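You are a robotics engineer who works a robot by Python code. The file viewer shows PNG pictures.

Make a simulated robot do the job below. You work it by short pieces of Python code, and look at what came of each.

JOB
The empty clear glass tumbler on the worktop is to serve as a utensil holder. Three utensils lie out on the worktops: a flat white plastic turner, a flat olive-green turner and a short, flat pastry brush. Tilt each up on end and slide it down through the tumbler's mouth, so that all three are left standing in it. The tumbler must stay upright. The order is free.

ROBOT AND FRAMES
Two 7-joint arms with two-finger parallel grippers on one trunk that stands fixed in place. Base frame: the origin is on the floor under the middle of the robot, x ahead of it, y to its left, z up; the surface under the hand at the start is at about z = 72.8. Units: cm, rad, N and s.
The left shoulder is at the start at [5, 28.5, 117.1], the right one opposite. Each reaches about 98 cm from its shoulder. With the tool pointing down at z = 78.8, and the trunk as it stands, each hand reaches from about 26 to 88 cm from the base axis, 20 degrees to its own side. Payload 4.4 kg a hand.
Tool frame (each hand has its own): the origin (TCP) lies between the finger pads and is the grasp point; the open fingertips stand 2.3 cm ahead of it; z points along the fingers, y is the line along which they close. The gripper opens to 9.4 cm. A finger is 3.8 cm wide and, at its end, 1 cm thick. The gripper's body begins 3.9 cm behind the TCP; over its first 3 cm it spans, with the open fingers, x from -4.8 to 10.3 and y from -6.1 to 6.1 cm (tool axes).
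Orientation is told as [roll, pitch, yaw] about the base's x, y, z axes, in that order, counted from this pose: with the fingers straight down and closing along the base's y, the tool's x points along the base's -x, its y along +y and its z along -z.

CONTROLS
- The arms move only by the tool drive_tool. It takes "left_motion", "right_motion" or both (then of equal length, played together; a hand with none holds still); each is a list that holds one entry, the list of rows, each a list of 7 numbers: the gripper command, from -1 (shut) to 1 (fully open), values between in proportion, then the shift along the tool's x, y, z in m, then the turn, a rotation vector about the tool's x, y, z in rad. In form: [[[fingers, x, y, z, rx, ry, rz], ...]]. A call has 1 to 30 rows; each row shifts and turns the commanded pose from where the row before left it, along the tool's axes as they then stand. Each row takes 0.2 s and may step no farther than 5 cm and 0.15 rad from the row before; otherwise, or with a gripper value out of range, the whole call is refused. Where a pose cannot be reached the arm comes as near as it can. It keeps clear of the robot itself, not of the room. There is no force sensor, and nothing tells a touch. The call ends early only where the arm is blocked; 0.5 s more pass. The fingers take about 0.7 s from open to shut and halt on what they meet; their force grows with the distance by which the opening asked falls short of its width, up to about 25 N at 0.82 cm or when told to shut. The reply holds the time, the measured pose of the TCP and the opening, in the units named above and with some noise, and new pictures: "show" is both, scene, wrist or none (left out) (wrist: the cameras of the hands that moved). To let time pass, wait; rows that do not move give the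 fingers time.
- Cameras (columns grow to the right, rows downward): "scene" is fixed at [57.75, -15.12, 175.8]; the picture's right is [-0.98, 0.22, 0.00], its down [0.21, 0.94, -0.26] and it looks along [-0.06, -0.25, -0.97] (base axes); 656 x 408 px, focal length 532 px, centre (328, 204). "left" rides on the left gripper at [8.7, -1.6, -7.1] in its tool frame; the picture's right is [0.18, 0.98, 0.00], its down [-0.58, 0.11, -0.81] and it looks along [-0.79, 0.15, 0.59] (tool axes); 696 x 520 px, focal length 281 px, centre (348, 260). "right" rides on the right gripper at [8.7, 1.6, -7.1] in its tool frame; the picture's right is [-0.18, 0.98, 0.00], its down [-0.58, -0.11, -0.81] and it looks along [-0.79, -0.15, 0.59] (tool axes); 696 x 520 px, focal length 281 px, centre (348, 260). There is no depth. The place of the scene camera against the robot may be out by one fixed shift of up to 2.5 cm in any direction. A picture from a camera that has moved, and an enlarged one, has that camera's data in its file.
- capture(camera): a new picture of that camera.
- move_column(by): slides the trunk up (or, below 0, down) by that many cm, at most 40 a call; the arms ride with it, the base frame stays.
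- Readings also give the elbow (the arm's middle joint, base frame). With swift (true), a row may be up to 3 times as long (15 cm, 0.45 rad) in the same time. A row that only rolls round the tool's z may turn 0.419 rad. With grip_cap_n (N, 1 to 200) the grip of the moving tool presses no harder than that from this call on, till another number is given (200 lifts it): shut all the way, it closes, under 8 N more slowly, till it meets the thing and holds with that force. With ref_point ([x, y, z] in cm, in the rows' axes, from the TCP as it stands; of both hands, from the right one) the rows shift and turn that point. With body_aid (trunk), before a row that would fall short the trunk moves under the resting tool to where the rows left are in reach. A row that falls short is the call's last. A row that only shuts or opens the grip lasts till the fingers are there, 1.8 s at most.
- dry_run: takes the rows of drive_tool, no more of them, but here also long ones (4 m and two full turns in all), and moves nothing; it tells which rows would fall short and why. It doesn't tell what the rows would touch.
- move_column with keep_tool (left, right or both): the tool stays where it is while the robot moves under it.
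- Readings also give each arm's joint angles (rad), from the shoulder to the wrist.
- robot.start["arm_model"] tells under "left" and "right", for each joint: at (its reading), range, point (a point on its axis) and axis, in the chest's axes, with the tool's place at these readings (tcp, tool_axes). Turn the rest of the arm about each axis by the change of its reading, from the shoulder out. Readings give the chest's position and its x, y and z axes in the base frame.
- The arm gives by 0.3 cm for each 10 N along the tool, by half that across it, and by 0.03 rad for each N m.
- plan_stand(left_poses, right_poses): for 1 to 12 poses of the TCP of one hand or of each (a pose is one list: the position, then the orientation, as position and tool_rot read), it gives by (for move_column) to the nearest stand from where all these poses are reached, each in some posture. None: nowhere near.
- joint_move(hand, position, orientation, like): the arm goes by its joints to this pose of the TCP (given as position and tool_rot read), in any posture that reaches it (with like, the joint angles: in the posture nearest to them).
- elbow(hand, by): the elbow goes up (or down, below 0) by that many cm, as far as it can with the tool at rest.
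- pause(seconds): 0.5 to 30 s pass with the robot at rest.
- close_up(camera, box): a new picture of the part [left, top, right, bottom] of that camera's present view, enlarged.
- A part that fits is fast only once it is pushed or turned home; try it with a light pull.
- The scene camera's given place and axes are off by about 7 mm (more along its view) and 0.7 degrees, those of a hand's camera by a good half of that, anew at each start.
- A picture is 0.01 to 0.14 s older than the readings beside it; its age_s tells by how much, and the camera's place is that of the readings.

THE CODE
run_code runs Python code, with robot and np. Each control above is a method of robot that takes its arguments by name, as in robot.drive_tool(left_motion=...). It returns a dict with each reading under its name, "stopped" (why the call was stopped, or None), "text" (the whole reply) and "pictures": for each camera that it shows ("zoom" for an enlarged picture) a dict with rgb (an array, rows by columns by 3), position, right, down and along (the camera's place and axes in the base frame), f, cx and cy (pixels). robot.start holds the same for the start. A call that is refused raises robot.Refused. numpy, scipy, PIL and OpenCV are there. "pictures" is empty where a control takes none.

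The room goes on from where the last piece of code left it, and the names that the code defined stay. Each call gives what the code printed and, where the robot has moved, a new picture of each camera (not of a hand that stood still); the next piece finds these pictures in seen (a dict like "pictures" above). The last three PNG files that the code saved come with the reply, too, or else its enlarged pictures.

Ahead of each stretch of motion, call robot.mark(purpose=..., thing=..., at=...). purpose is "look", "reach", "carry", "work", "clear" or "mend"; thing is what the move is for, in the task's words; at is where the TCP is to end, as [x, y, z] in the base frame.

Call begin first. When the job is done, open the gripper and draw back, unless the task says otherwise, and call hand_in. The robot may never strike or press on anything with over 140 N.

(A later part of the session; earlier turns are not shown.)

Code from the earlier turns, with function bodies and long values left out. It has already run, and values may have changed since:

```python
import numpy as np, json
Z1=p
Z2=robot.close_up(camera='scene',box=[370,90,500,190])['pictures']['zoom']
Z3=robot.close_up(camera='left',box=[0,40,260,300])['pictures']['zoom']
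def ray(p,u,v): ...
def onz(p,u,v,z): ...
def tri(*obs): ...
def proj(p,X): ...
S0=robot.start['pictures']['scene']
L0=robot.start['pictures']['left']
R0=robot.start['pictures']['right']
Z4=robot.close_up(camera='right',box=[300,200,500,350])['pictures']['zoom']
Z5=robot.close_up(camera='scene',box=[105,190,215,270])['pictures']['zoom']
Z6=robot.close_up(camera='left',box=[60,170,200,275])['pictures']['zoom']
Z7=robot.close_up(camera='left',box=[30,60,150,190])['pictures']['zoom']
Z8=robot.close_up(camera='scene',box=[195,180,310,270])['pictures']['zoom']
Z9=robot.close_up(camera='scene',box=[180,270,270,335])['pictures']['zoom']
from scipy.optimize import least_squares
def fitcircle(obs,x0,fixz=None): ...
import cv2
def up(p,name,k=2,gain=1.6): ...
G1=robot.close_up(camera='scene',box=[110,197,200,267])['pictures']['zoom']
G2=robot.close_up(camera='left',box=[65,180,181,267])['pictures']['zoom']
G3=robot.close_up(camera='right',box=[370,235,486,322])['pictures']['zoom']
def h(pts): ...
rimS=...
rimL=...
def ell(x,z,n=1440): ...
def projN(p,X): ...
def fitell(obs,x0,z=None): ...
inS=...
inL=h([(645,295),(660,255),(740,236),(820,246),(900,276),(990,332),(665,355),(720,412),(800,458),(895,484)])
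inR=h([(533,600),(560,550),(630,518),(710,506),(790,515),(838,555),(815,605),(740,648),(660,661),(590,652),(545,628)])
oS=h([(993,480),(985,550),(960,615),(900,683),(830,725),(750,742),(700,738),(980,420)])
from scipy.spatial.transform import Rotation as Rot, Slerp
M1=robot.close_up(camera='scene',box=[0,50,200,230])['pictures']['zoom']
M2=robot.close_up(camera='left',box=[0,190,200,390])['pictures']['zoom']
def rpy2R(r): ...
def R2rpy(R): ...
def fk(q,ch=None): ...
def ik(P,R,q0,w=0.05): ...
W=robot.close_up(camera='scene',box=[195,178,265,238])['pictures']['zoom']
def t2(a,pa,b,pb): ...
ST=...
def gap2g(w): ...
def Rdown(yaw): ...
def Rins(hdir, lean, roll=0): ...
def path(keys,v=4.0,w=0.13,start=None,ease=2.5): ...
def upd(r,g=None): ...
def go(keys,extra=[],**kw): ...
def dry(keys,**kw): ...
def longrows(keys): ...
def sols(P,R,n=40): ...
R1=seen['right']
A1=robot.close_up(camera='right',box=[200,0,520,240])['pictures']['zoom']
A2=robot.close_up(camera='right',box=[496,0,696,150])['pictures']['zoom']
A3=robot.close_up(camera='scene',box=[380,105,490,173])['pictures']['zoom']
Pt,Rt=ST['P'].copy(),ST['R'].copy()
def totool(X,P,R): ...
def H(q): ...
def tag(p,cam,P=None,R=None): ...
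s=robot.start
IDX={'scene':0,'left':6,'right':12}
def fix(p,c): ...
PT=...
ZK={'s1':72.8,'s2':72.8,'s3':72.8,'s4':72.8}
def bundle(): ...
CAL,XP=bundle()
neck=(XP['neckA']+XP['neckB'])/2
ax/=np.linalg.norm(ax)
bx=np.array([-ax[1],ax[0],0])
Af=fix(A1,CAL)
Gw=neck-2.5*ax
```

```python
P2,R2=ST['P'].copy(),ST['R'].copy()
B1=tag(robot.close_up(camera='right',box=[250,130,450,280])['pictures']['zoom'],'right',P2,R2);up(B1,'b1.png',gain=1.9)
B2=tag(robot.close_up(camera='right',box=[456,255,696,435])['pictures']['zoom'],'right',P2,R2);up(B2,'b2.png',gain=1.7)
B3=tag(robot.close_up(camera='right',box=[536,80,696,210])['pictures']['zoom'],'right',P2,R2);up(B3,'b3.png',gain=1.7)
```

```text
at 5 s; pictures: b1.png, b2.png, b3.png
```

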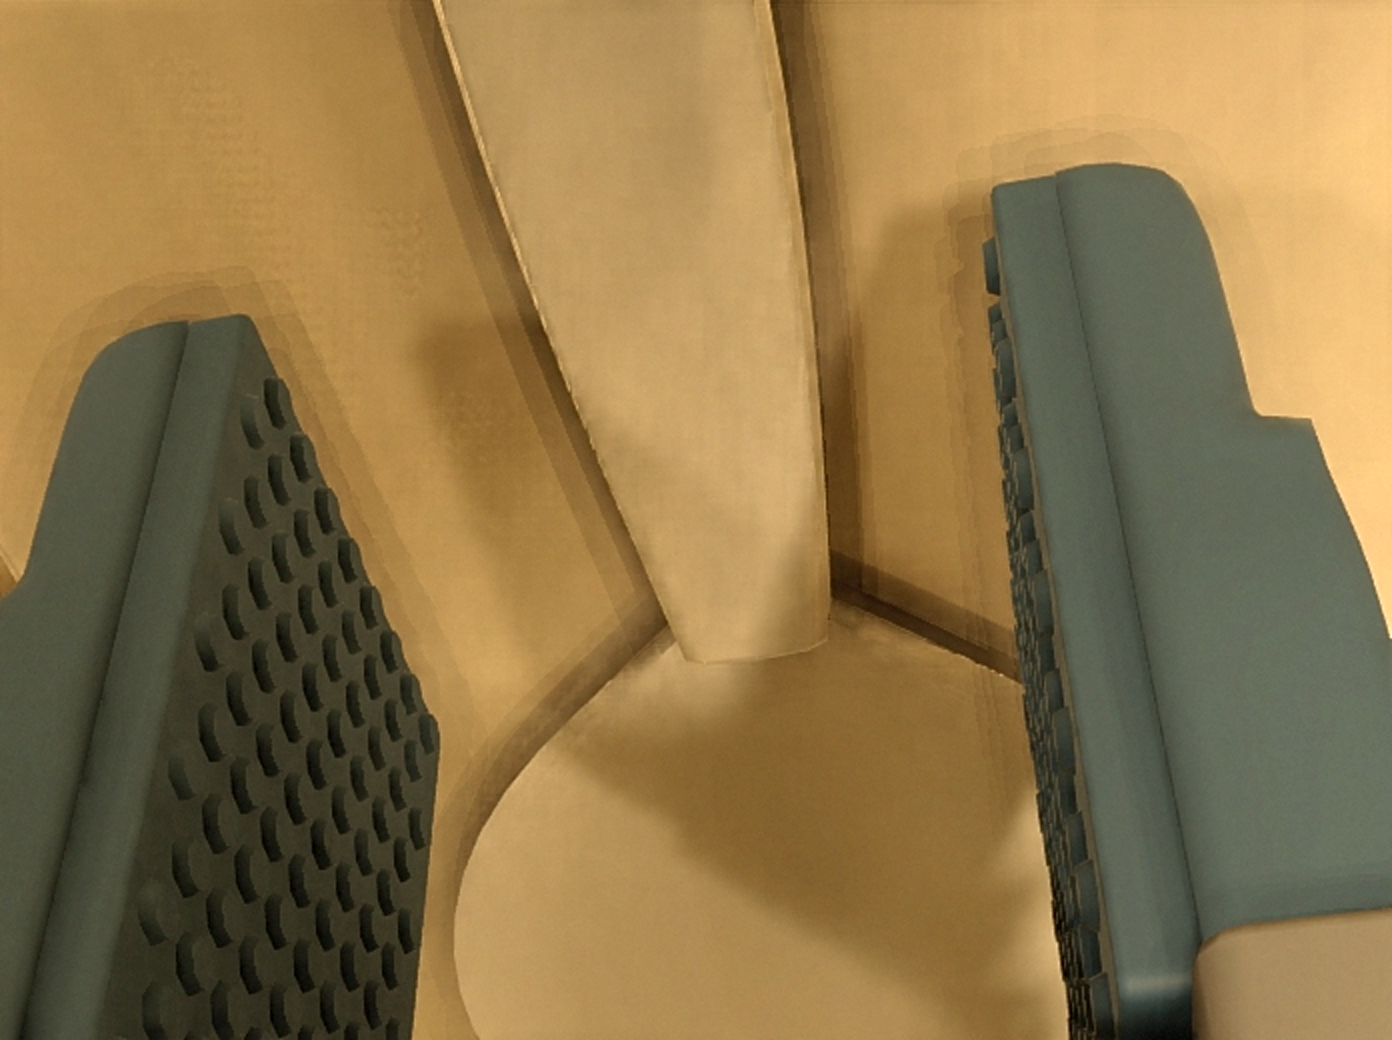

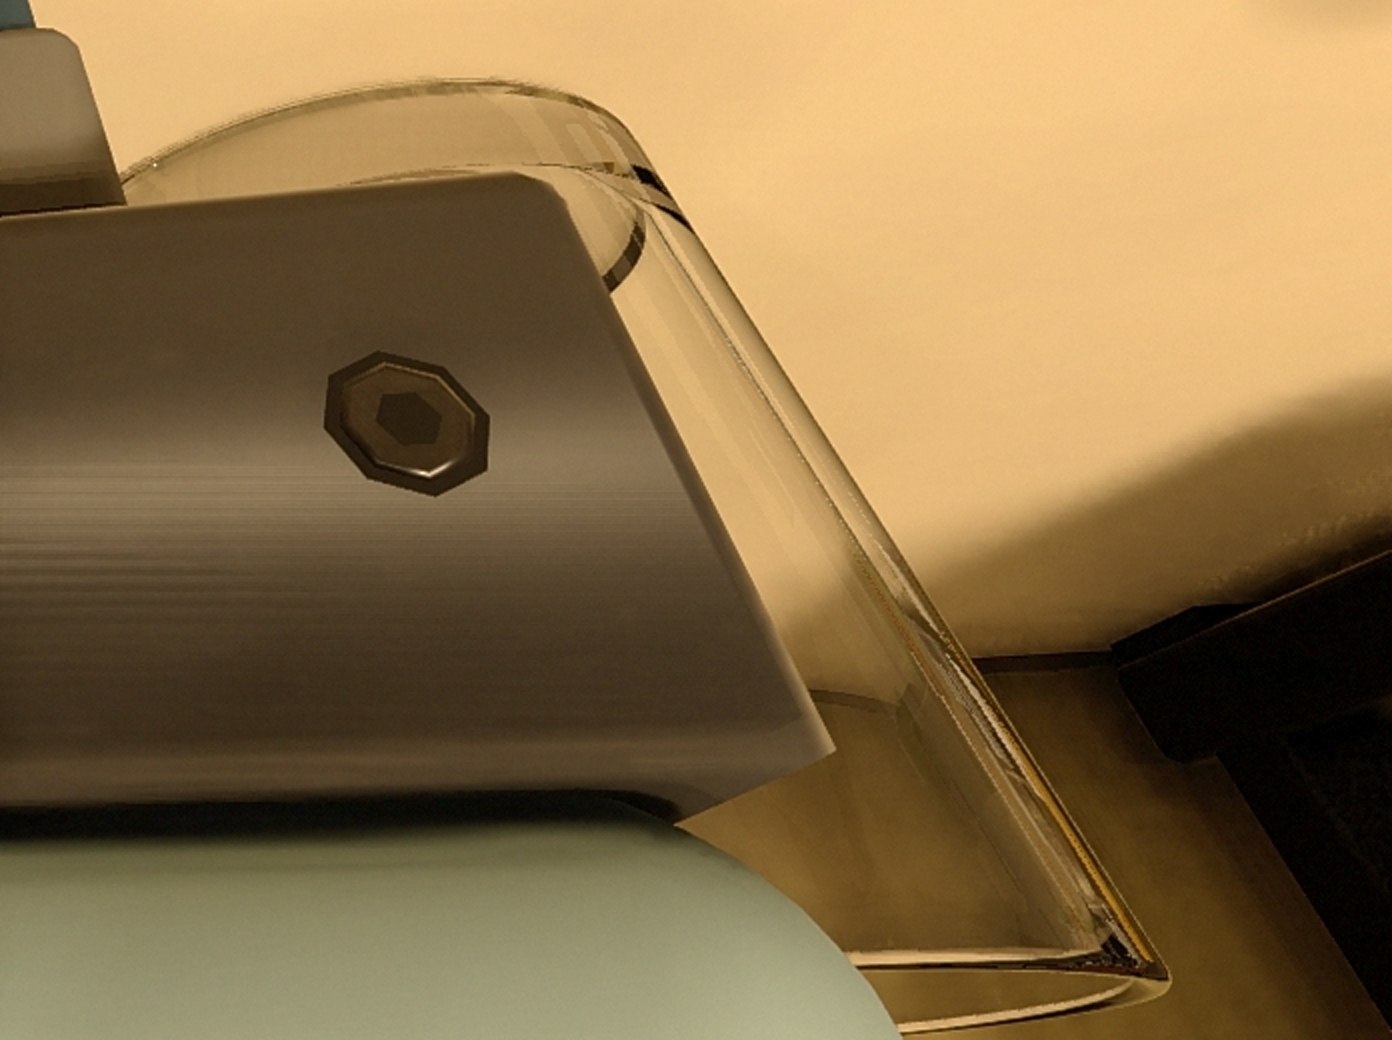

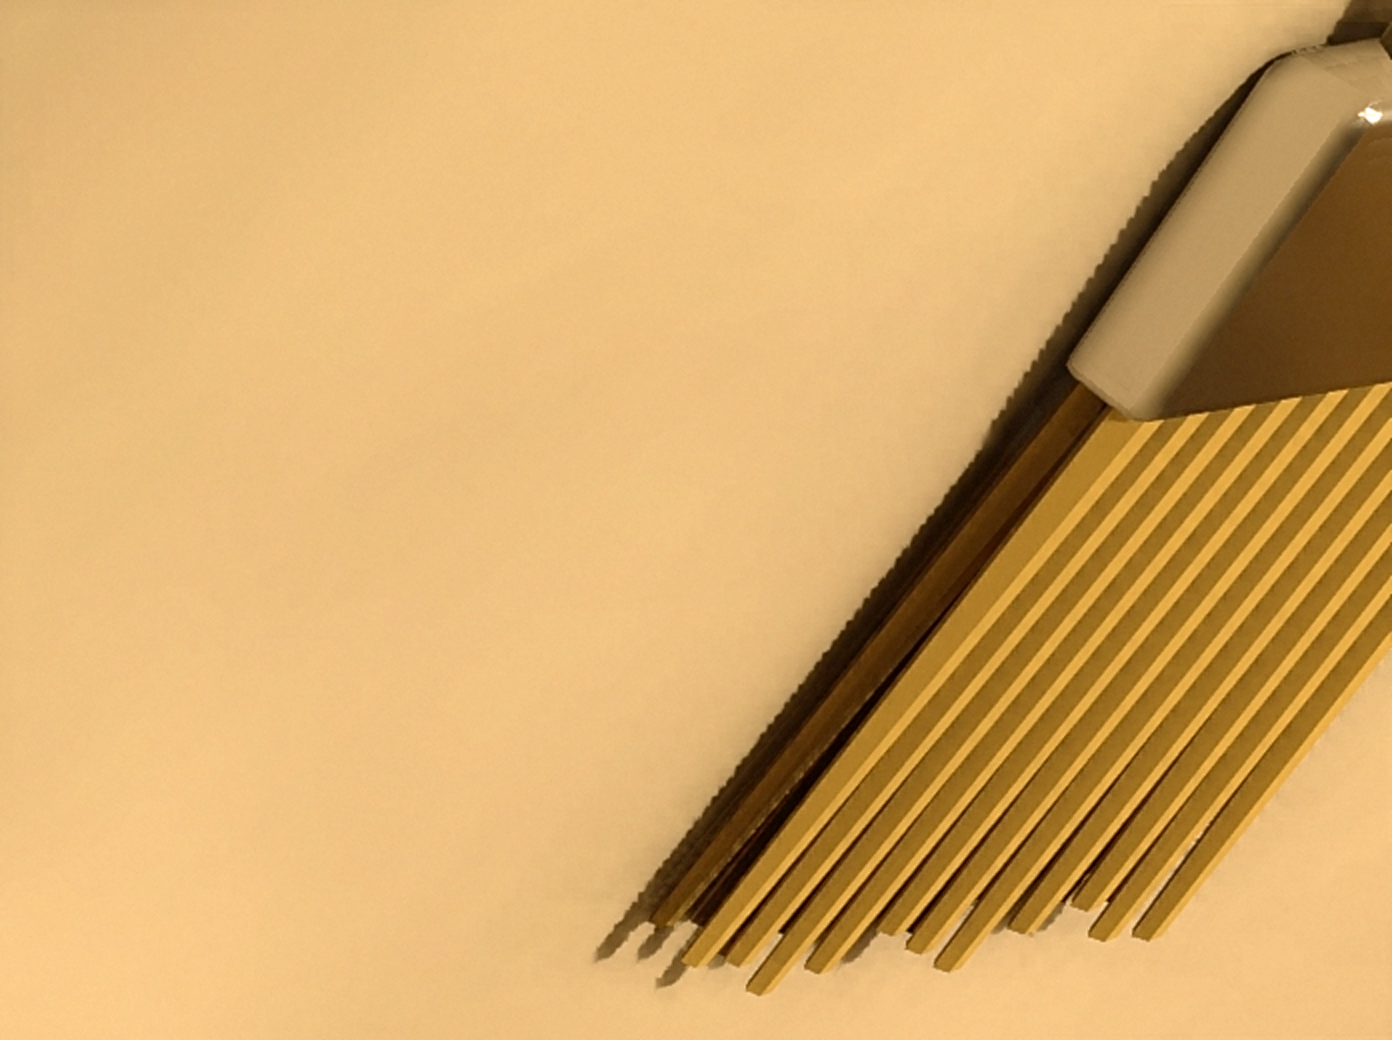

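```python
PT['neckA'].append((B1,H((692,661))));PT['neckB'].append((B1,H((827,642))))
PT['fA'].append((B3,H((1372,114))));PT['fC'].append((B3,H((1160,418))))
PT['shadow']=[(A2,H((321,881))),(B3,H((596,961)))]
PT['shadow2']=[(A2,H((364,906))),(B3,H((659,988)))]
PT['bristle']=[(A2,H((650,848))),(B3,H((1142,938)))]
FING=[(A1,(1172,622),4.68+.05),(A1,(107,808),-4.68-.05),(B1,(993,187),2.0+.05),(B1,(247,315),-2.0-.05)]
def bundle():
    names=list(PT);X0=np.array([tri(*[(p,*q) for p,q in PT[n]])[0] for n in names])
    sig=np.r_[[1.3]*3,[.012]*3,[.3]*3,[.006]*3,[.3]*3,[.006]*3]
    def res(x):
        c=x[:18];out=list(c/sig);X=x[20:].reshape(-1,3)
        for n,Y in zip(names,X):
            for p,q in PT[n]:
                pf=fix(p,c);o,d=ray(pf,*q);v=Y-o;L=np.linalg.norm(v)
                sg=0.03+L*(1.0/p['f']+(0.0012 if p['cam']!='scene' else 0))
                e=v-d*(v@d);out+=list(e/sg)
            if n in ZK: out.append((Y[2]-ZK[n])/0.08)
        for p,q,y in FING:
            o,d=ray(fix(p,c),*H(q));v=p['tP']+p['tR']@np.array([x[18],y,x[19]])-o;out+=list((v-d*(v@d))/0.04)
        out+=[(x[18]-1.9)/0.15,(x[19]-2.3)/0.08]
        return np.array(out)
    s=least_squares(res,np.r_[np.zeros(18),1.9,2.3,X0.ravel()])
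    cov=np.linalg.inv(s.jac.T@s.jac);sd=np.sqrt(np.diag(cov))
    print('chi2',2*s.cost,'n',len(s.fun));print(np.round(s.x[:18].reshape(3,6)*[1,1,1,57.3,57.3,57.3],2),s.x[18:20])
    for i,n in enumerate(names): print(n,s.x[20+3*i:23+3*i],sd[20+3*i:23+3*i])
    return s.x[:18],dict(zip(names,s.x[20:].reshape(-1,3)))
CAL,XP=bundle()
rimB=h([(870,963),(950,962),(1050,963),(1120,970),(1150,985),(1090,1002),(1000,1018),(910,1029)])
def fitc(obs,x0,z=None):
    def res(x):
        out=[]
        for p,pts in obs:
            p=fix(p,CAL);C=projN(p,ell([x[0],x[1],x[2],x[2],0],x[3] if z is None else z));n=len(C)
            for q in pts:
                i=np.linalg.norm(C-np.array(q),axis=1).argmin()
                tg=C[(i+1)%n]-C[i-1];nn=np.array([tg[1],-tg[0]])/np.linalg.norm(tg)
                out.append((np.array(q)-C[i])@nn/p['f']*np.linalg.norm(p['position']-np.array([82,-38,90])))
        return np.array(out)
    s=least_squares(res,x0);return s.x,np.abs(s.fun).max()
print('rim',fitc([(G1,rimS),(G2,rimL),(B2,rimB)],[82.3,-38.3,3.85,94.2]))
print('inner ring',fitc([(G1,inS),(G2,inL),(G3,inR)],[82.3,-38.3,2.5,85.3]))
flB=h([(345,184),(420,171),(500,164),(580,166)]);flL=h([(660,214),(720,219),(780,232),(610,220)]);flR=h([(520,570),(760,503),(850,520)])
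print('floor',fitc([(B2,flB),(G2,flL),(G3,flR)],[82.3,-38.3,3.2,86.3]))
```

```text
chi2 29.43465798255397 n 183
[[-0.04 -0.42  0.64  0.43 -0.5   0.15]
 [-0.01  0.16  0.06 -0.17 -0.02  0.03]
 [-0.53 -0.16  0.22  0.13  0.26  0.39]] [2.04 2.26]
neckA [ 67.46 -38.73  85.04] [0.1  0.13 0.18]
neckB [ 68.23 -37.99  85.05] [0.09 0.11 0.16]
c1 [ 71.55 -46.06  84.91] [0.1  0.13 0.19]
c2 [ 75.62 -42.09  84.82] [0.11 0.13 0.2 ]
ring [ 60.74 -31.22  85.21] [0.12 0.16 0.36]
fA [ 73.97 -26.48  84.92] [0.14 0.12 0.17]
fB [ 75.35 -25.04  85.08] [0.16 0.12 0.26]
fC [ 74.91 -27.47  85.02] [0.14 0.11 0.17]
fD [ 76.37 -26.04  85.14] [0.16 0.12 0.26]
corner [ 45.24 -23.73  84.72] [0.21 0.23 0.41]
hob [ 48.74 -40.08  72.41] [0.23 0.21 0.65]
peg [ 89.02 -44.2  100.45] [0.27 0.25 0.35]
s1 [ 57.88 -46.51  72.79] [0.12 0.15 0.08]
s2 [ 58.58 -47.49  72.8 ] [0.12 0.15 0.08]
s3 [ 61.46 -47.79  72.79] [0.11 0.15 0.08]
s4 [ 63.73 -48.69  72.79] [0.11 0.15 0.08]
shadow [ 77.87 -30.59  84.06] [0.38 0.12 0.33]
shadow2 [ 78.55 -30.46  84.02] [0.4  0.12 0.33]
bristle [ 79.77 -28.54  84.58] [0.41 0.13 0.31]
rim (array([ 82.77, -38.57,   3.94,  93.72]), np.float64(0.09872482286142337))
inner ring (array([ 82.66, -38.43,   2.62,  85.22]), np.float64(0.12969099106265633))
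floor (array([ 82.91, -38.38,   3.75,  85.82]), np.float64(0.10318348797015398))
at 5 s; pictures: none, as the robot has not moved
```

```python
neck=(XP['neckA']+XP['neckB'])/2;Gw=neck-2.5*ax;print(Gw)
go([([Gw[0],Gw[1],86.6],Rdown(-45),gap2g(3.0))],v=0.8)
P3,R3=ST['P'].copy(),ST['R'].copy()
C1=tag(robot.close_up(camera='right',box=[250,130,450,280])['pictures']['zoom'],'right',P3,R3);up(C1,'c1.png',gain=2.0)
```

```text
[ 66.07 -36.6   85.04]
stopped None t 6.6 P [66.34, -36.12, 87.31] rot [0.001, -0.005, -0.78] gap 3.01 q [1.267, 0.838, -1.442, 1.478, 1.377, -1.456, 1.419] elbow [33.19, -58.53, 108.25] chest [-0.02, 0.02, 117.0]
rows 5 err [0.27 0.48 0.71] [-0.   -0.01 -0.01]
at 7 s; pictures: scene, right, c1.png
```

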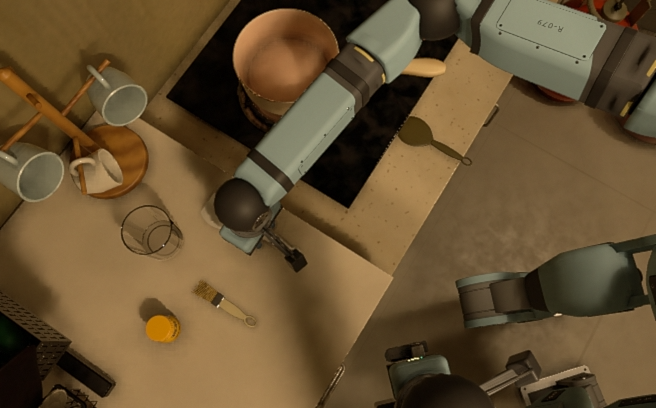

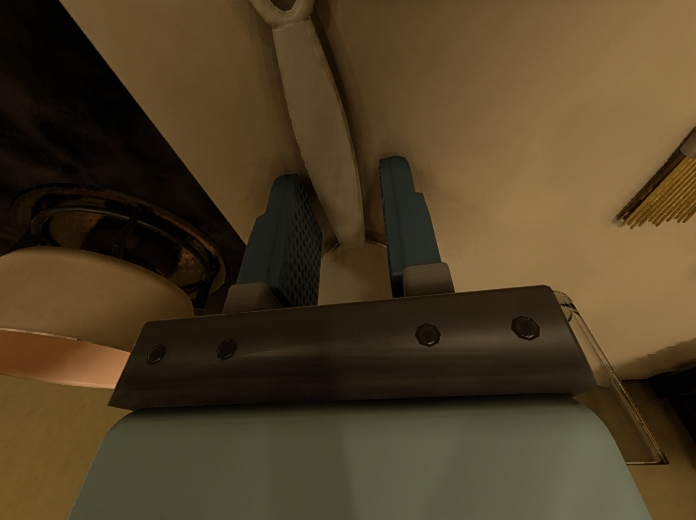

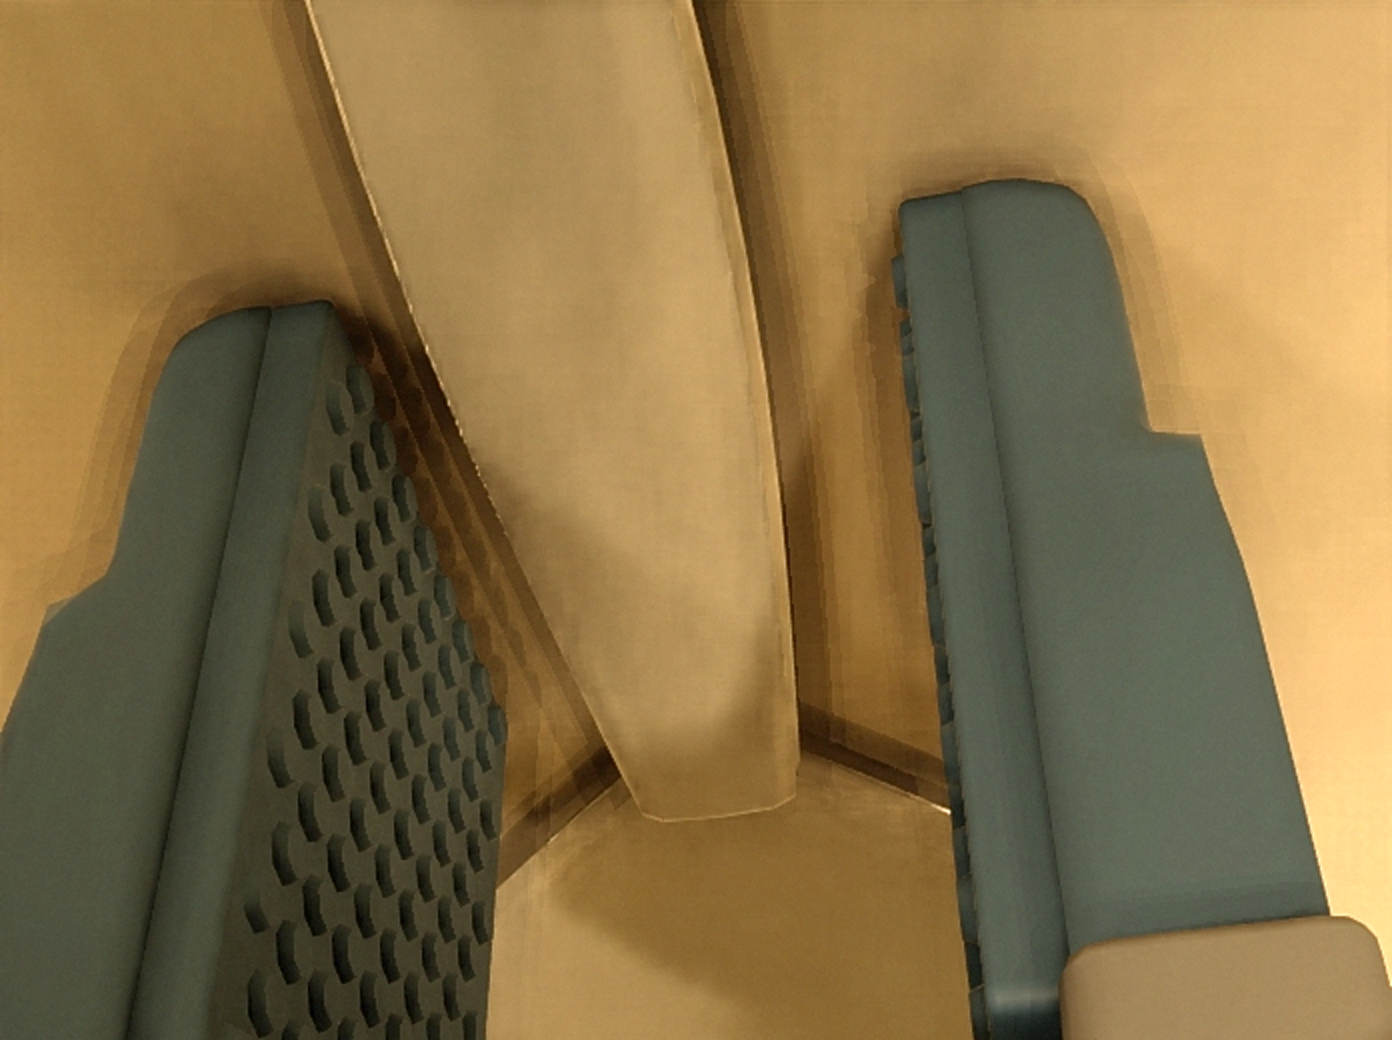

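```python
r=robot.drive_tool(right_motion=[[[gap2g(2.6),0,0,-0.0063,0,0,0]]]);upd(r,gap2g(2.6))
if ST['P'][2]<87.5:
    r=robot.drive_tool(right_motion=[[[-1,0,0,0,0,0,0]]]);upd(r,-1)
P4,R4=ST['P'].copy(),ST['R'].copy()
C2=tag(robot.close_up(camera='right',box=[250,130,450,280])['pictures']['zoom'],'right',P4,R4);up(C2,'c2.png',gain=2.0)
```

```text
stopped None t 7.4 P [66.35, -36.37, 87.35] rot [0.001, -0.003, -0.78] gap 2.64 q [1.267, 0.841, -1.438, 1.48, 1.375, -1.457, 1.419] elbow [33.06, -58.49, 108.24] chest [-0.11, 0.06, 116.97]
stopped None t 8.2 P [66.34, -36.37, 87.36] rot [0.001, -0.003, -0.78] gap 1.7 q [1.267, 0.841, -1.438, 1.482, 1.375, -1.457, 1.419] elbow [33.06, -58.49, 108.24] chest [-0.11, 0.06, 116.98]
at 8 s; pictures: scene, right, c2.png
```

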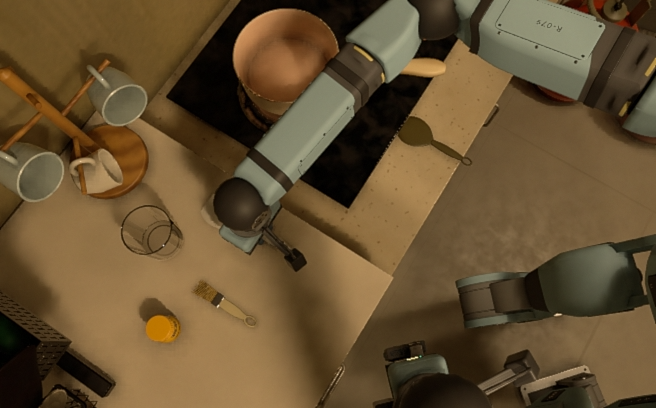

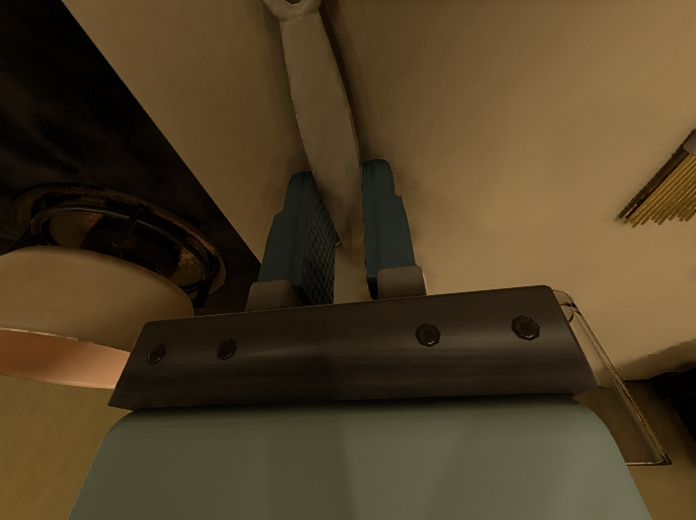

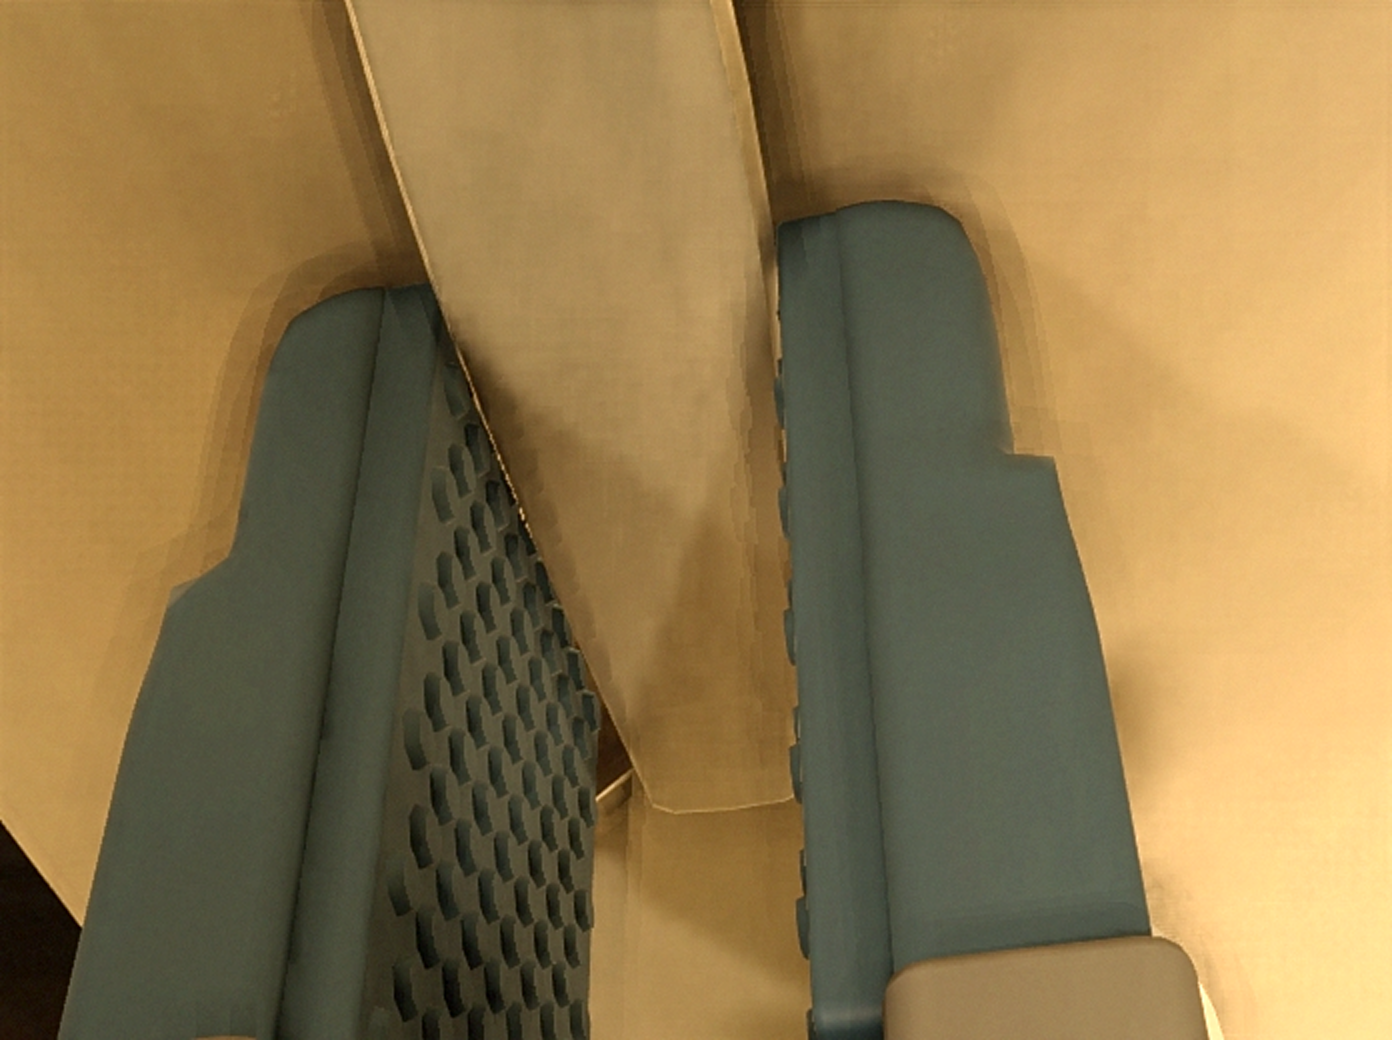

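```python
PT['neckA'].append((C1,H((650,818))));PT['neckB'].append((C1,H((793,800))))
FING+= [(C1,(903,203),1.55),(C1,(333,303),-1.55)]
ZK.update(shadow=85.0,shadow2=85.0,corner=84.95)
C3=tag(robot.close_up(camera='right',box=[456,270,696,480])['pictures']['zoom'],'right',P4,R4);up(C3,'c3.png',gain=1.7)
CAL,XP=bundle()
print('rim',fitc([(G1,rimS),(G2,rimL),(B2,rimB)],[82.3,-38.3,3.85,94.2]))
print('inner ring',fitc([(G1,inS),(G2,inL),(G3,inR)],[82.3,-38.3,2.5,85.3]))
print('floor',fitc([(B2,flB),(G2,flL),(G3,flR)],[82.3,-38.3,3.2,86.3]))
print('base',fitc([(G1,oS),(B2,h([(130,180),(200,135),(300,100),(400,81),(480,77),(560,88),(610,112)]))],[82.3,-38.3,3.2,85.1],z=85.1))
for p in (A1,A2,B1,B2,B3,C1,C2): print(totool(p['position'],p['tP'],p['tR']),np.round(p['tR'].T@p['along'],3))
```

```text
chi2 144.5800736642819 n 198
[[ 0.03 -0.26  0.77  0.36 -0.51  0.13]
 [-0.07  0.15  0.02 -0.14 -0.08  0.  ]
 [-0.54 -0.02  0.13  0.2   0.17  0.5 ]] [2.01 2.15]
neckA [ 67.52 -38.65  85.27] [0.09 0.12 0.14]
neckB [ 68.3  -37.93  85.23] [0.09 0.1  0.13]
c1 [ 71.63 -46.03  85.04] [0.1  0.12 0.18]
c2 [ 75.7  -42.06  84.95] [0.11 0.12 0.19]
ring [ 60.81 -31.17  85.39] [0.12 0.15 0.35]
fA [ 74.05 -26.44  85.04] [0.14 0.11 0.16]
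fB [ 75.44 -25.    85.2 ] [0.16 0.12 0.25]
fC [ 74.99 -27.43  85.14] [0.14 0.11 0.16]
fD [ 76.46 -26.01  85.25] [0.16 0.12 0.25]
corner [ 45.31 -23.7   84.94] [0.21 0.2  0.08]
hob [ 48.81 -40.04  72.56] [0.22 0.2  0.64]
peg [ 89.1  -44.16 100.59] [0.27 0.25 0.35]
s1 [ 57.95 -46.53  72.8 ] [0.12 0.14 0.08]
s2 [ 58.65 -47.51  72.8 ] [0.11 0.15 0.08]
s3 [ 61.54 -47.81  72.8 ] [0.11 0.15 0.08]
s4 [ 63.81 -48.71  72.79] [0.11 0.15 0.08]
shadow [ 77.08 -30.49  84.94] [0.17 0.12 0.08]
shadow2 [ 77.69 -30.38  84.94] [0.18 0.12 0.08]
bristle [ 79.87 -28.51  84.67] [0.4  0.13 0.3 ]
rim (array([ 82.86, -38.53,   3.95,  93.83]), np.float64(0.11212762415443658))
inner ring (array([ 82.74, -38.4 ,   2.62,  85.37]), np.float64(0.13957275125477606))
floor (array([ 83.05, -38.35,   3.78,  85.92]), np.float64(0.10871173550903283))
base (array([ 82.44, -38.1 ,   3.39,  85.1 ]), np.float64(0.3517432707246099))
[ 8.8   1.74 -7.13] [-0.79 -0.15  0.59]
[ 8.8   1.74 -7.13] [-0.79 -0.15  0.59]
[ 8.75  1.81 -7.06] [-0.79 -0.15  0.59]
[ 8.75  1.81 -7.06] [-0.79 -0.15  0.59]
[ 8.75  1.81 -7.06] [-0.79 -0.15  0.59]
[ 8.65  1.44 -7.04] [-0.79 -0.15  0.59]
[ 8.7   1.52 -7.04] [-0.79 -0.15  0.59]
at 8 s; pictures: c3.png
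```

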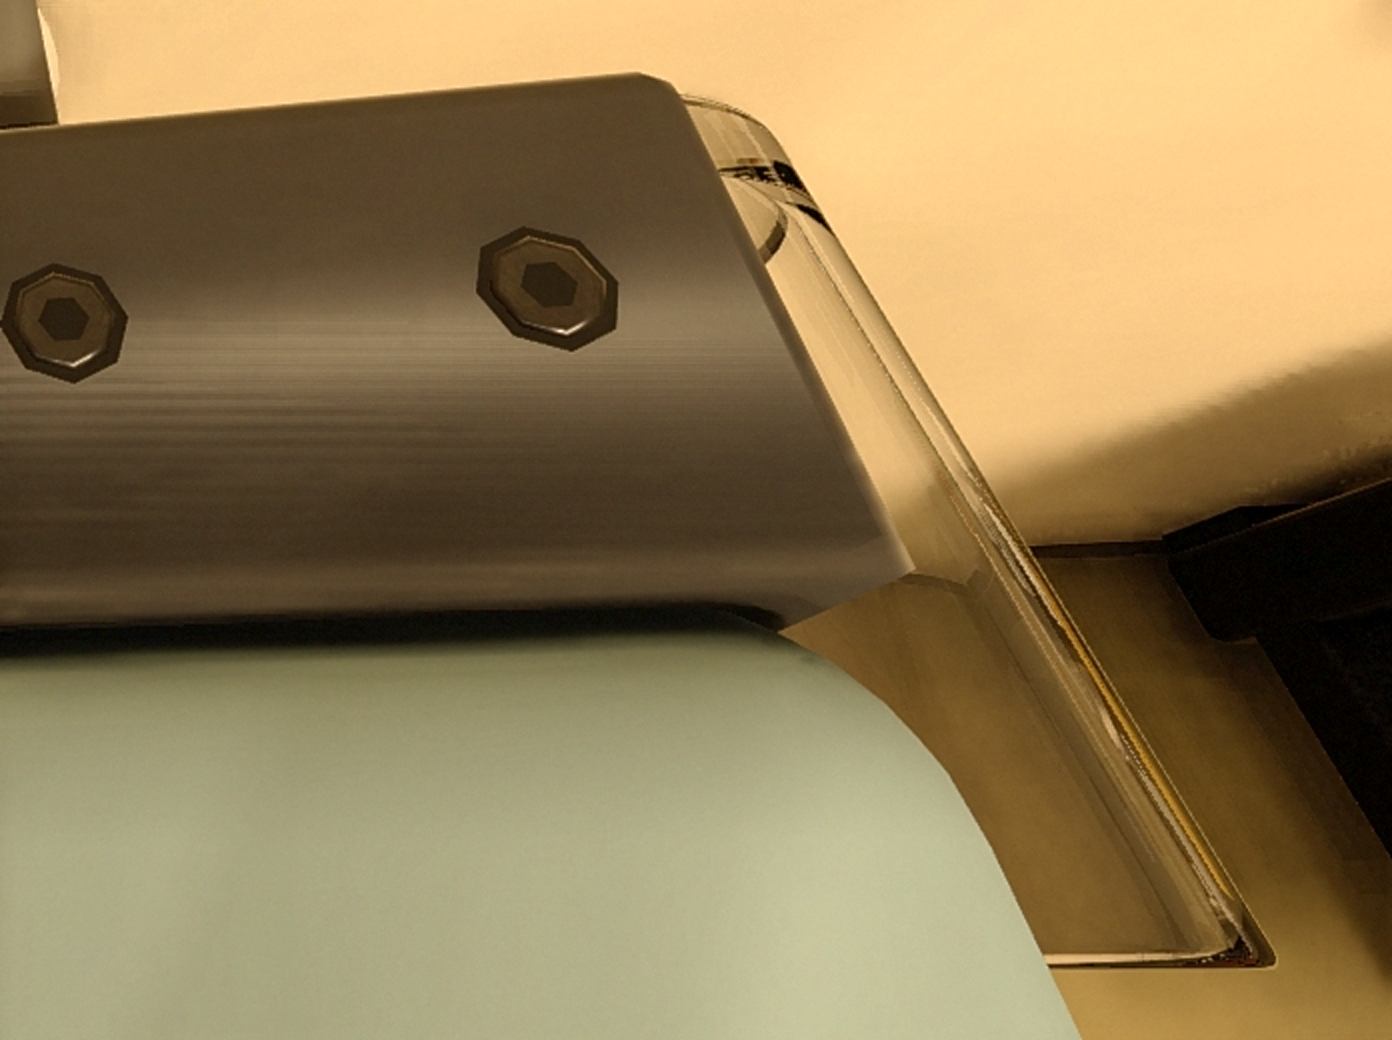

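```python
GC=np.array([82.6,-38.3]);ZR=94.2;ZF=86.3;ZT=85.0
th=np.linspace(0,2*np.pi,90,endpoint=False)
def glasspts():
    o=[]
    for z in np.linspace(ZT,ZR,14):
        ro=3.4+(4.03-3.4)*(z-ZT)/(ZR-ZT)
        for r_ in (ro,ro-0.27): o.append(np.c_[GC[0]+r_*np.cos(th),GC[1]+r_*np.sin(th),np.full(90,z)])
    return np.vstack(o)
def sph(c,r_,n=300):
    v=np.random.default_rng(1).normal(size=(n,3));return np.array(c)+r_*v/np.linalg.norm(v,axis=1)[:,None]
def seg(a,b,n=30): return np.linspace(np.array(a,float),np.array(b,float),n)
OBS={'glass':glasspts(),'mugs':np.vstack([sph([88.3,-48.6,95],4.3),sph([95,-48.3,103.5],4.8),seg([89.1,-44.1,100.9],[90,-54,99.2]),seg([90.3,-55,85],[90.3,-55,118]),seg([90.3,-55,108],[97.5,-45.5,110])]),
     'jar':np.vstack([np.c_[83.9+2.6*np.cos(th),-23.8+2.6*np.sin(th),np.full(90,z)] for z in np.linspace(85,91.5,7)])}
def boxes(gap,ut=None):
    g=gap/2;B={}
    for s_,n in((1,'+'),(-1,'-')):
        yy=lambda a,b:sorted((s_*a,s_*b))
        B['tip'+n]=[(-2,2),yy(g,g+1.1),(0,2.3)];B['fing'+n]=[(-2.05,2.05),yy(g,g+1.6),(-3.9,0)]
    B['body']=[(-4.8,4.8),(-6.1,6.1),(-12,-3.9)];B['cam']=[(4.8,11.3),(-1.5,4.5),(-11,-3.9)]
    if ut: B.update(ut)
    return B
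def clear(Ps,Rs,B,obs=None):
    out={}
    for i,(P,R) in enumerate(zip(Ps,Rs)):
        for bn,b in B.items():
            b=np.array(b,float);cs=np.array([[x,y,z] for x in b[0] for y in b[1] for z in b[2]])@R.T+P
            up_=cs[:,0]-cs[:,1]*0>0
            k=(bn,'table');d=cs[:,2].min()-ZT
            if i>0 and (k not in out or d<out[k][0]): out[k]=(round(float(d),2),i)
            for on,X in (obs or OBS).items():
                Y=(X-P)@R;d=np.linalg.norm(np.maximum(0,np.maximum(b[:,0]-Y,Y-b[:,1])),axis=1).min();k=(bn,on)
                if k not in out or d<out[k][0]: out[k]=(round(float(d),2),i)
    print({k:v for k,v in out.items() if v[0]<3})
def tcp_for(end_tool,hdir,rad,lat,z,R):
    c,s_=np.cos(np.radians(hdir)),np.sin(np.radians(hdir))
    return np.array([GC[0]+c*rad-s_*lat,GC[1]+s_*rad+c*lat,z])-R@np.array(end_tool)
EW=[8.67,0,2.03]
UW={'handle':[(-2.5,7.9),(-.95,.95),(1.73,2.33)],'ring':[(7.9,8.67),(-.7,.7),(1.8,2.26)],'blade':[(-10.5,-2.5),(-3.75,3.75),(1.9,2.3)]}
for lean in (20,25,30):
  for z in (86.6,87.0,87.4):
    R=Rins(20,lean);P=tcp_for(EW,20,-2.3,0,z,R);print(lean,z,P,end=' ');clear([P,P],[R,R],boxes(2.9,UW),{'glass':OBS['glass']})
Ri=Rins(20,25)
KW=[([66.3,-36.4,91.5],Rdown(-45),-1),([71,-38,102.5],Rins(-12,58),-1),(tcp_for(EW,20,-2,0,98,Rins(17,29)),Rins(17,29),-1),(tcp_for(EW,20,1.5,0,95.4,Ri),Ri,-1,2.0)]
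rows,Ps,Rs=dry(KW);clear(Ps,Rs,boxes(1.7,UW))
```

```text
20 86.6 [ 81.43 -38.72  95.44] {('tip+', 'glass'): (0.52, 0), ('fing+', 'glass'): (0.0, 0), ('tip-', 'glass'): (0.52, 0), ('fing-', 'glass'): (0.0, 0), ('body', 'glass'): (1.7, 0), ('cam', 'glass'): (2.67, 1), ('handle', 'glass'): (0.83, 0), ('ring', 'glass'): (0.67, 1), ('blade', 'glass'): (2.8, 0), ('cam', 'table'): (1.16, 1), ('handle', 'table'): (2.22, 1), ('ring', 'table'): (1.52, 1)}
20 87.0 [ 81.43 -38.72  95.84] {('tip+', 'glass'): (0.61, 1), ('fing+', 'glass'): (0.0, 0), ('tip-', 'glass'): (0.61, 1), ('fing-', 'glass'): (0.0, 0), ('body', 'glass'): (1.84, 0), ('cam', 'glass'): (2.62, 1), ('handle', 'glass'): (0.82, 0), ('ring', 'glass'): (0.67, 1), ('cam', 'table'): (1.56, 1), ('handle', 'table'): (2.62, 1), ('ring', 'table'): (1.92, 1)}
20 87.4 [ 81.43 -38.72  96.24] {('tip+', 'glass'): (0.59, 1), ('fing+', 'glass'): (0.18, 1), ('tip-', 'glass'): (0.59, 1), ('fing-', 'glass'): (0.18, 1), ('body', 'glass'): (1.98, 1), ('cam', 'glass'): (2.6, 0), ('handle', 'glass'): (0.91, 0), ('ring', 'glass'): (0.75, 0), ('cam', 'table'): (1.96, 1), ('ring', 'table'): (2.32, 1)}
25 86.6 [ 82.15 -38.46  95.32] {('tip+', 'glass'): (0.76, 0), ('fing+', 'glass'): (0.0, 0), ('tip-', 'glass'): (0.76, 0), ('fing-', 'glass'): (0.0, 0), ('body', 'glass'): (1.15, 0), ('cam', 'glass'): (2.11, 0), ('handle', 'glass'): (0.89, 0), ('ring', 'glass'): (0.68, 0), ('blade', 'glass'): (2.41, 1), ('cam', 'table'): (1.72, 1), ('handle', 'table'): (2.17, 1), ('ring', 'table'): (1.5, 1)}
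25 87.0 [ 82.15 -38.46  95.72] {('tip+', 'glass'): (0.85, 0), ('fing+', 'glass'): (0.07, 1), ('tip-', 'glass'): (0.85, 0), ('fing-', 'glass'): (0.07, 1), ('body', 'glass'): (1.32, 1), ('cam', 'glass'): (2.11, 0), ('handle', 'glass'): (0.89, 1), ('ring', 'glass'): (0.67, 0), ('blade', 'glass'): (2.81, 1), ('cam', 'table'): (2.12, 1), ('handle', 'table'): (2.57, 1), ('ring', 'table'): (1.9, 1)}
25 87.4 [ 82.15 -38.46  96.12] {('tip+', 'glass'): (0.9, 1), ('fing+', 'glass'): (0.35, 1), ('tip-', 'glass'): (0.9, 1), ('fing-', 'glass'): (0.35, 1), ('body', 'glass'): (1.49, 1), ('cam', 'glass'): (2.06, 1), ('handle', 'glass'): (0.97, 1), ('ring', 'glass'): (0.77, 1), ('cam', 'table'): (2.52, 1), ('handle', 'table'): (2.97, 1), ('ring', 'table'): (2.3, 1)}
30 86.6 [ 82.86 -38.21  95.12] {('tip+', 'glass'): (0.26, 0), ('fing+', 'glass'): (0.05, 1), ('tip-', 'glass'): (0.26, 0), ('fing-', 'glass'): (0.05, 1), ('body', 'glass'): (0.63, 0), ('cam', 'glass'): (1.57, 0), ('handle', 'glass'): (0.95, 1), ('ring', 'glass'): (0.7, 1), ('blade', 'glass'): (1.94, 1), ('cam', 'table'): (2.29, 1), ('handle', 'table'): (2.12, 1), ('ring', 'table'): (1.48, 1)}
30 87.0 [ 82.86 -38.21  95.52] {('tip+', 'glass'): (0.39, 1), ('fing+', 'glass'): (0.27, 0), ('tip-', 'glass'): (0.39, 1), ('fing-', 'glass'): (0.27, 0), ('body', 'glass'): (0.83, 0), ('cam', 'glass'): (1.53, 1), ('handle', 'glass'): (0.95, 0), ('ring', 'glass'): (0.68, 0), ('blade', 'glass'): (2.34, 1), ('cam', 'table'): (2.69, 1), ('handle', 'table'): (2.52, 1), ('ring', 'table'): (1.88, 1)}
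30 87.4 [ 82.86 -38.21  95.92] {('tip+', 'glass'): (0.53, 1), ('fing+', 'glass'): (0.52, 0), ('tip-', 'glass'): (0.53, 1), ('fing-', 'glass'): (0.52, 0), ('body', 'glass'): (1.03, 0), ('cam', 'glass'): (1.54, 1), ('handle', 'glass'): (1.03, 1), ('ring', 'glass'): (0.79, 1), ('blade', 'glass'): (2.74, 1), ('handle', 'table'): (2.92, 1), ('ring', 'table'): (2.28, 1)}
19 every row is in reach
{('cam', 'glass'): (1.63, 19), ('handle', 'glass'): (2.29, 19), ('ring', 'glass'): (2.21, 19), ('blade', 'glass'): (1.96, 4), ('tip+', 'table'): (1.26, 1), ('tip-', 'table'): (1.26, 1), ('handle', 'table'): (1.22, 1), ('ring', 'table'): (1.29, 1), ('blade', 'table'): (1.27, 1)}
at 8 s; pictures: scene
```

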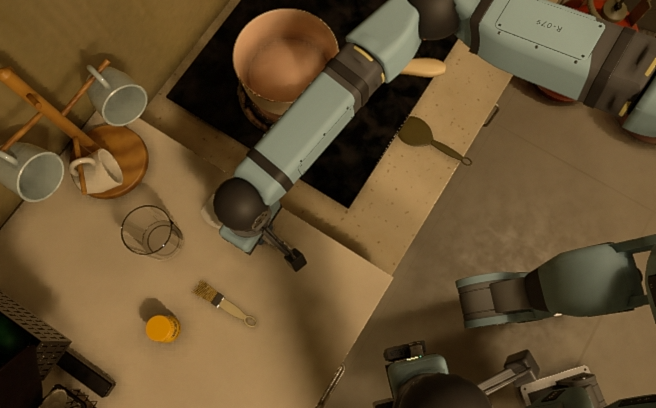

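```python
CMD={'P':np.array([66.30,-36.38,87.35]),'R':rpy2R([0,-0.002,-0.782]),'g':-1}
def go(keys,extra=[],**kw):
    dk={k:kw.pop(k) for k in ('grip_cap_n',) if k in kw}
    rows,P,R=path(keys,start=CMD,**kw);rows+=extra
    for i in range(0,len(rows),30):
        r=robot.drive_tool(right_motion=[rows[i:i+30]],**dk)
        if r['stopped']: print(r['text']);break
    upd(r,rows[-1][0]);print('rows',len(rows),'err',ST['P']-P[-1],np.round(Rot.from_matrix(R[-1].T@ST['R']).as_rotvec()*57.3,2))
    CMD.update(P=P[-1],R=R[-1],g=rows[-1][0])
    return r
KW=[([66.1,-36.4,93.5],Rins(-43,86),-1),([70.5,-38,103],Rins(-12,58),-1),(tcp_for(EW,20,-2,0,98.2,Rins(17,29)),Rins(17,29),-1),(tcp_for(EW,20,1.6,0,96.2,Ri),Ri,-1,2.0)]
rows,Ps,Rs=path(KW,start=CMD);clear(Ps,Rs,boxes(1.7,UW))
robot.mark(purpose='carry',thing='white plastic turner',at=[float(x) for x in tcp_for(EW,20,-2.3,0,87.3,Ri)])
go(KW)
D1=tag(robot.close_up(camera='scene',box=[70,160,250,290])['pictures']['zoom'],'scene')
D2=tag(robot.close_up(camera='left',box=[30,170,230,370])['pictures']['zoom'],'left',L0['tP'],L0['tR'])
def mark(p,pts,name,gain=1.5):
    up(p,name,gain=gain);im=cv2.imread(name);pf=fix(p,CAL)
    for X in pts:
        u,v=(proj(pf,X)+.5)*2-.5
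        if abs(u)<1e4 and abs(v)<1e4: cv2.circle(im,(int(u),int(v)),3,(0,0,255),-1)
    cv2.imwrite(name,im)
rimP=list(ell([GC[0],GC[1],3.9,3.9,0],ZR,24))
def held(L): return [ST['P']+ST['R']@np.array(x) for x in L]
pts=rimP+held([EW,[-2.46,0,1.8],[-10.5,2.83,2.1],[-10.5,-2.83,2.1]])
mark(D1,pts,'d1.png');mark(D2,pts,'d2.png')
```

```text
{('cam', 'glass'): (2.29, 17), ('handle', 'glass'): (2.91, 17), ('ring', 'glass'): (2.63, 17), ('blade', 'glass'): (2.56, 3), ('tip+', 'table'): (1.41, 1), ('tip-', 'table'): (1.41, 1), ('handle', 'table'): (1.3, 1), ('ring', 'table'): (1.36, 1), ('blade', 'table'): (1.47, 1)}
stopped None t 12.3 P [85.65, -36.98, 105.0] rot [-0.005, -1.129, 0.354] gap 1.7 q [1.368, 0.806, -1.365, 1.264, 1.229, -0.464, 0.208] elbow [34.81, -57.41, 111.81] chest [-0.12, -0.03, 117.41]
rows 17 err [-0.17  0.15  0.08] [ 0.03  0.31 -0.12]
at 12 s; pictures: scene, right, d1.png, d2.png
```

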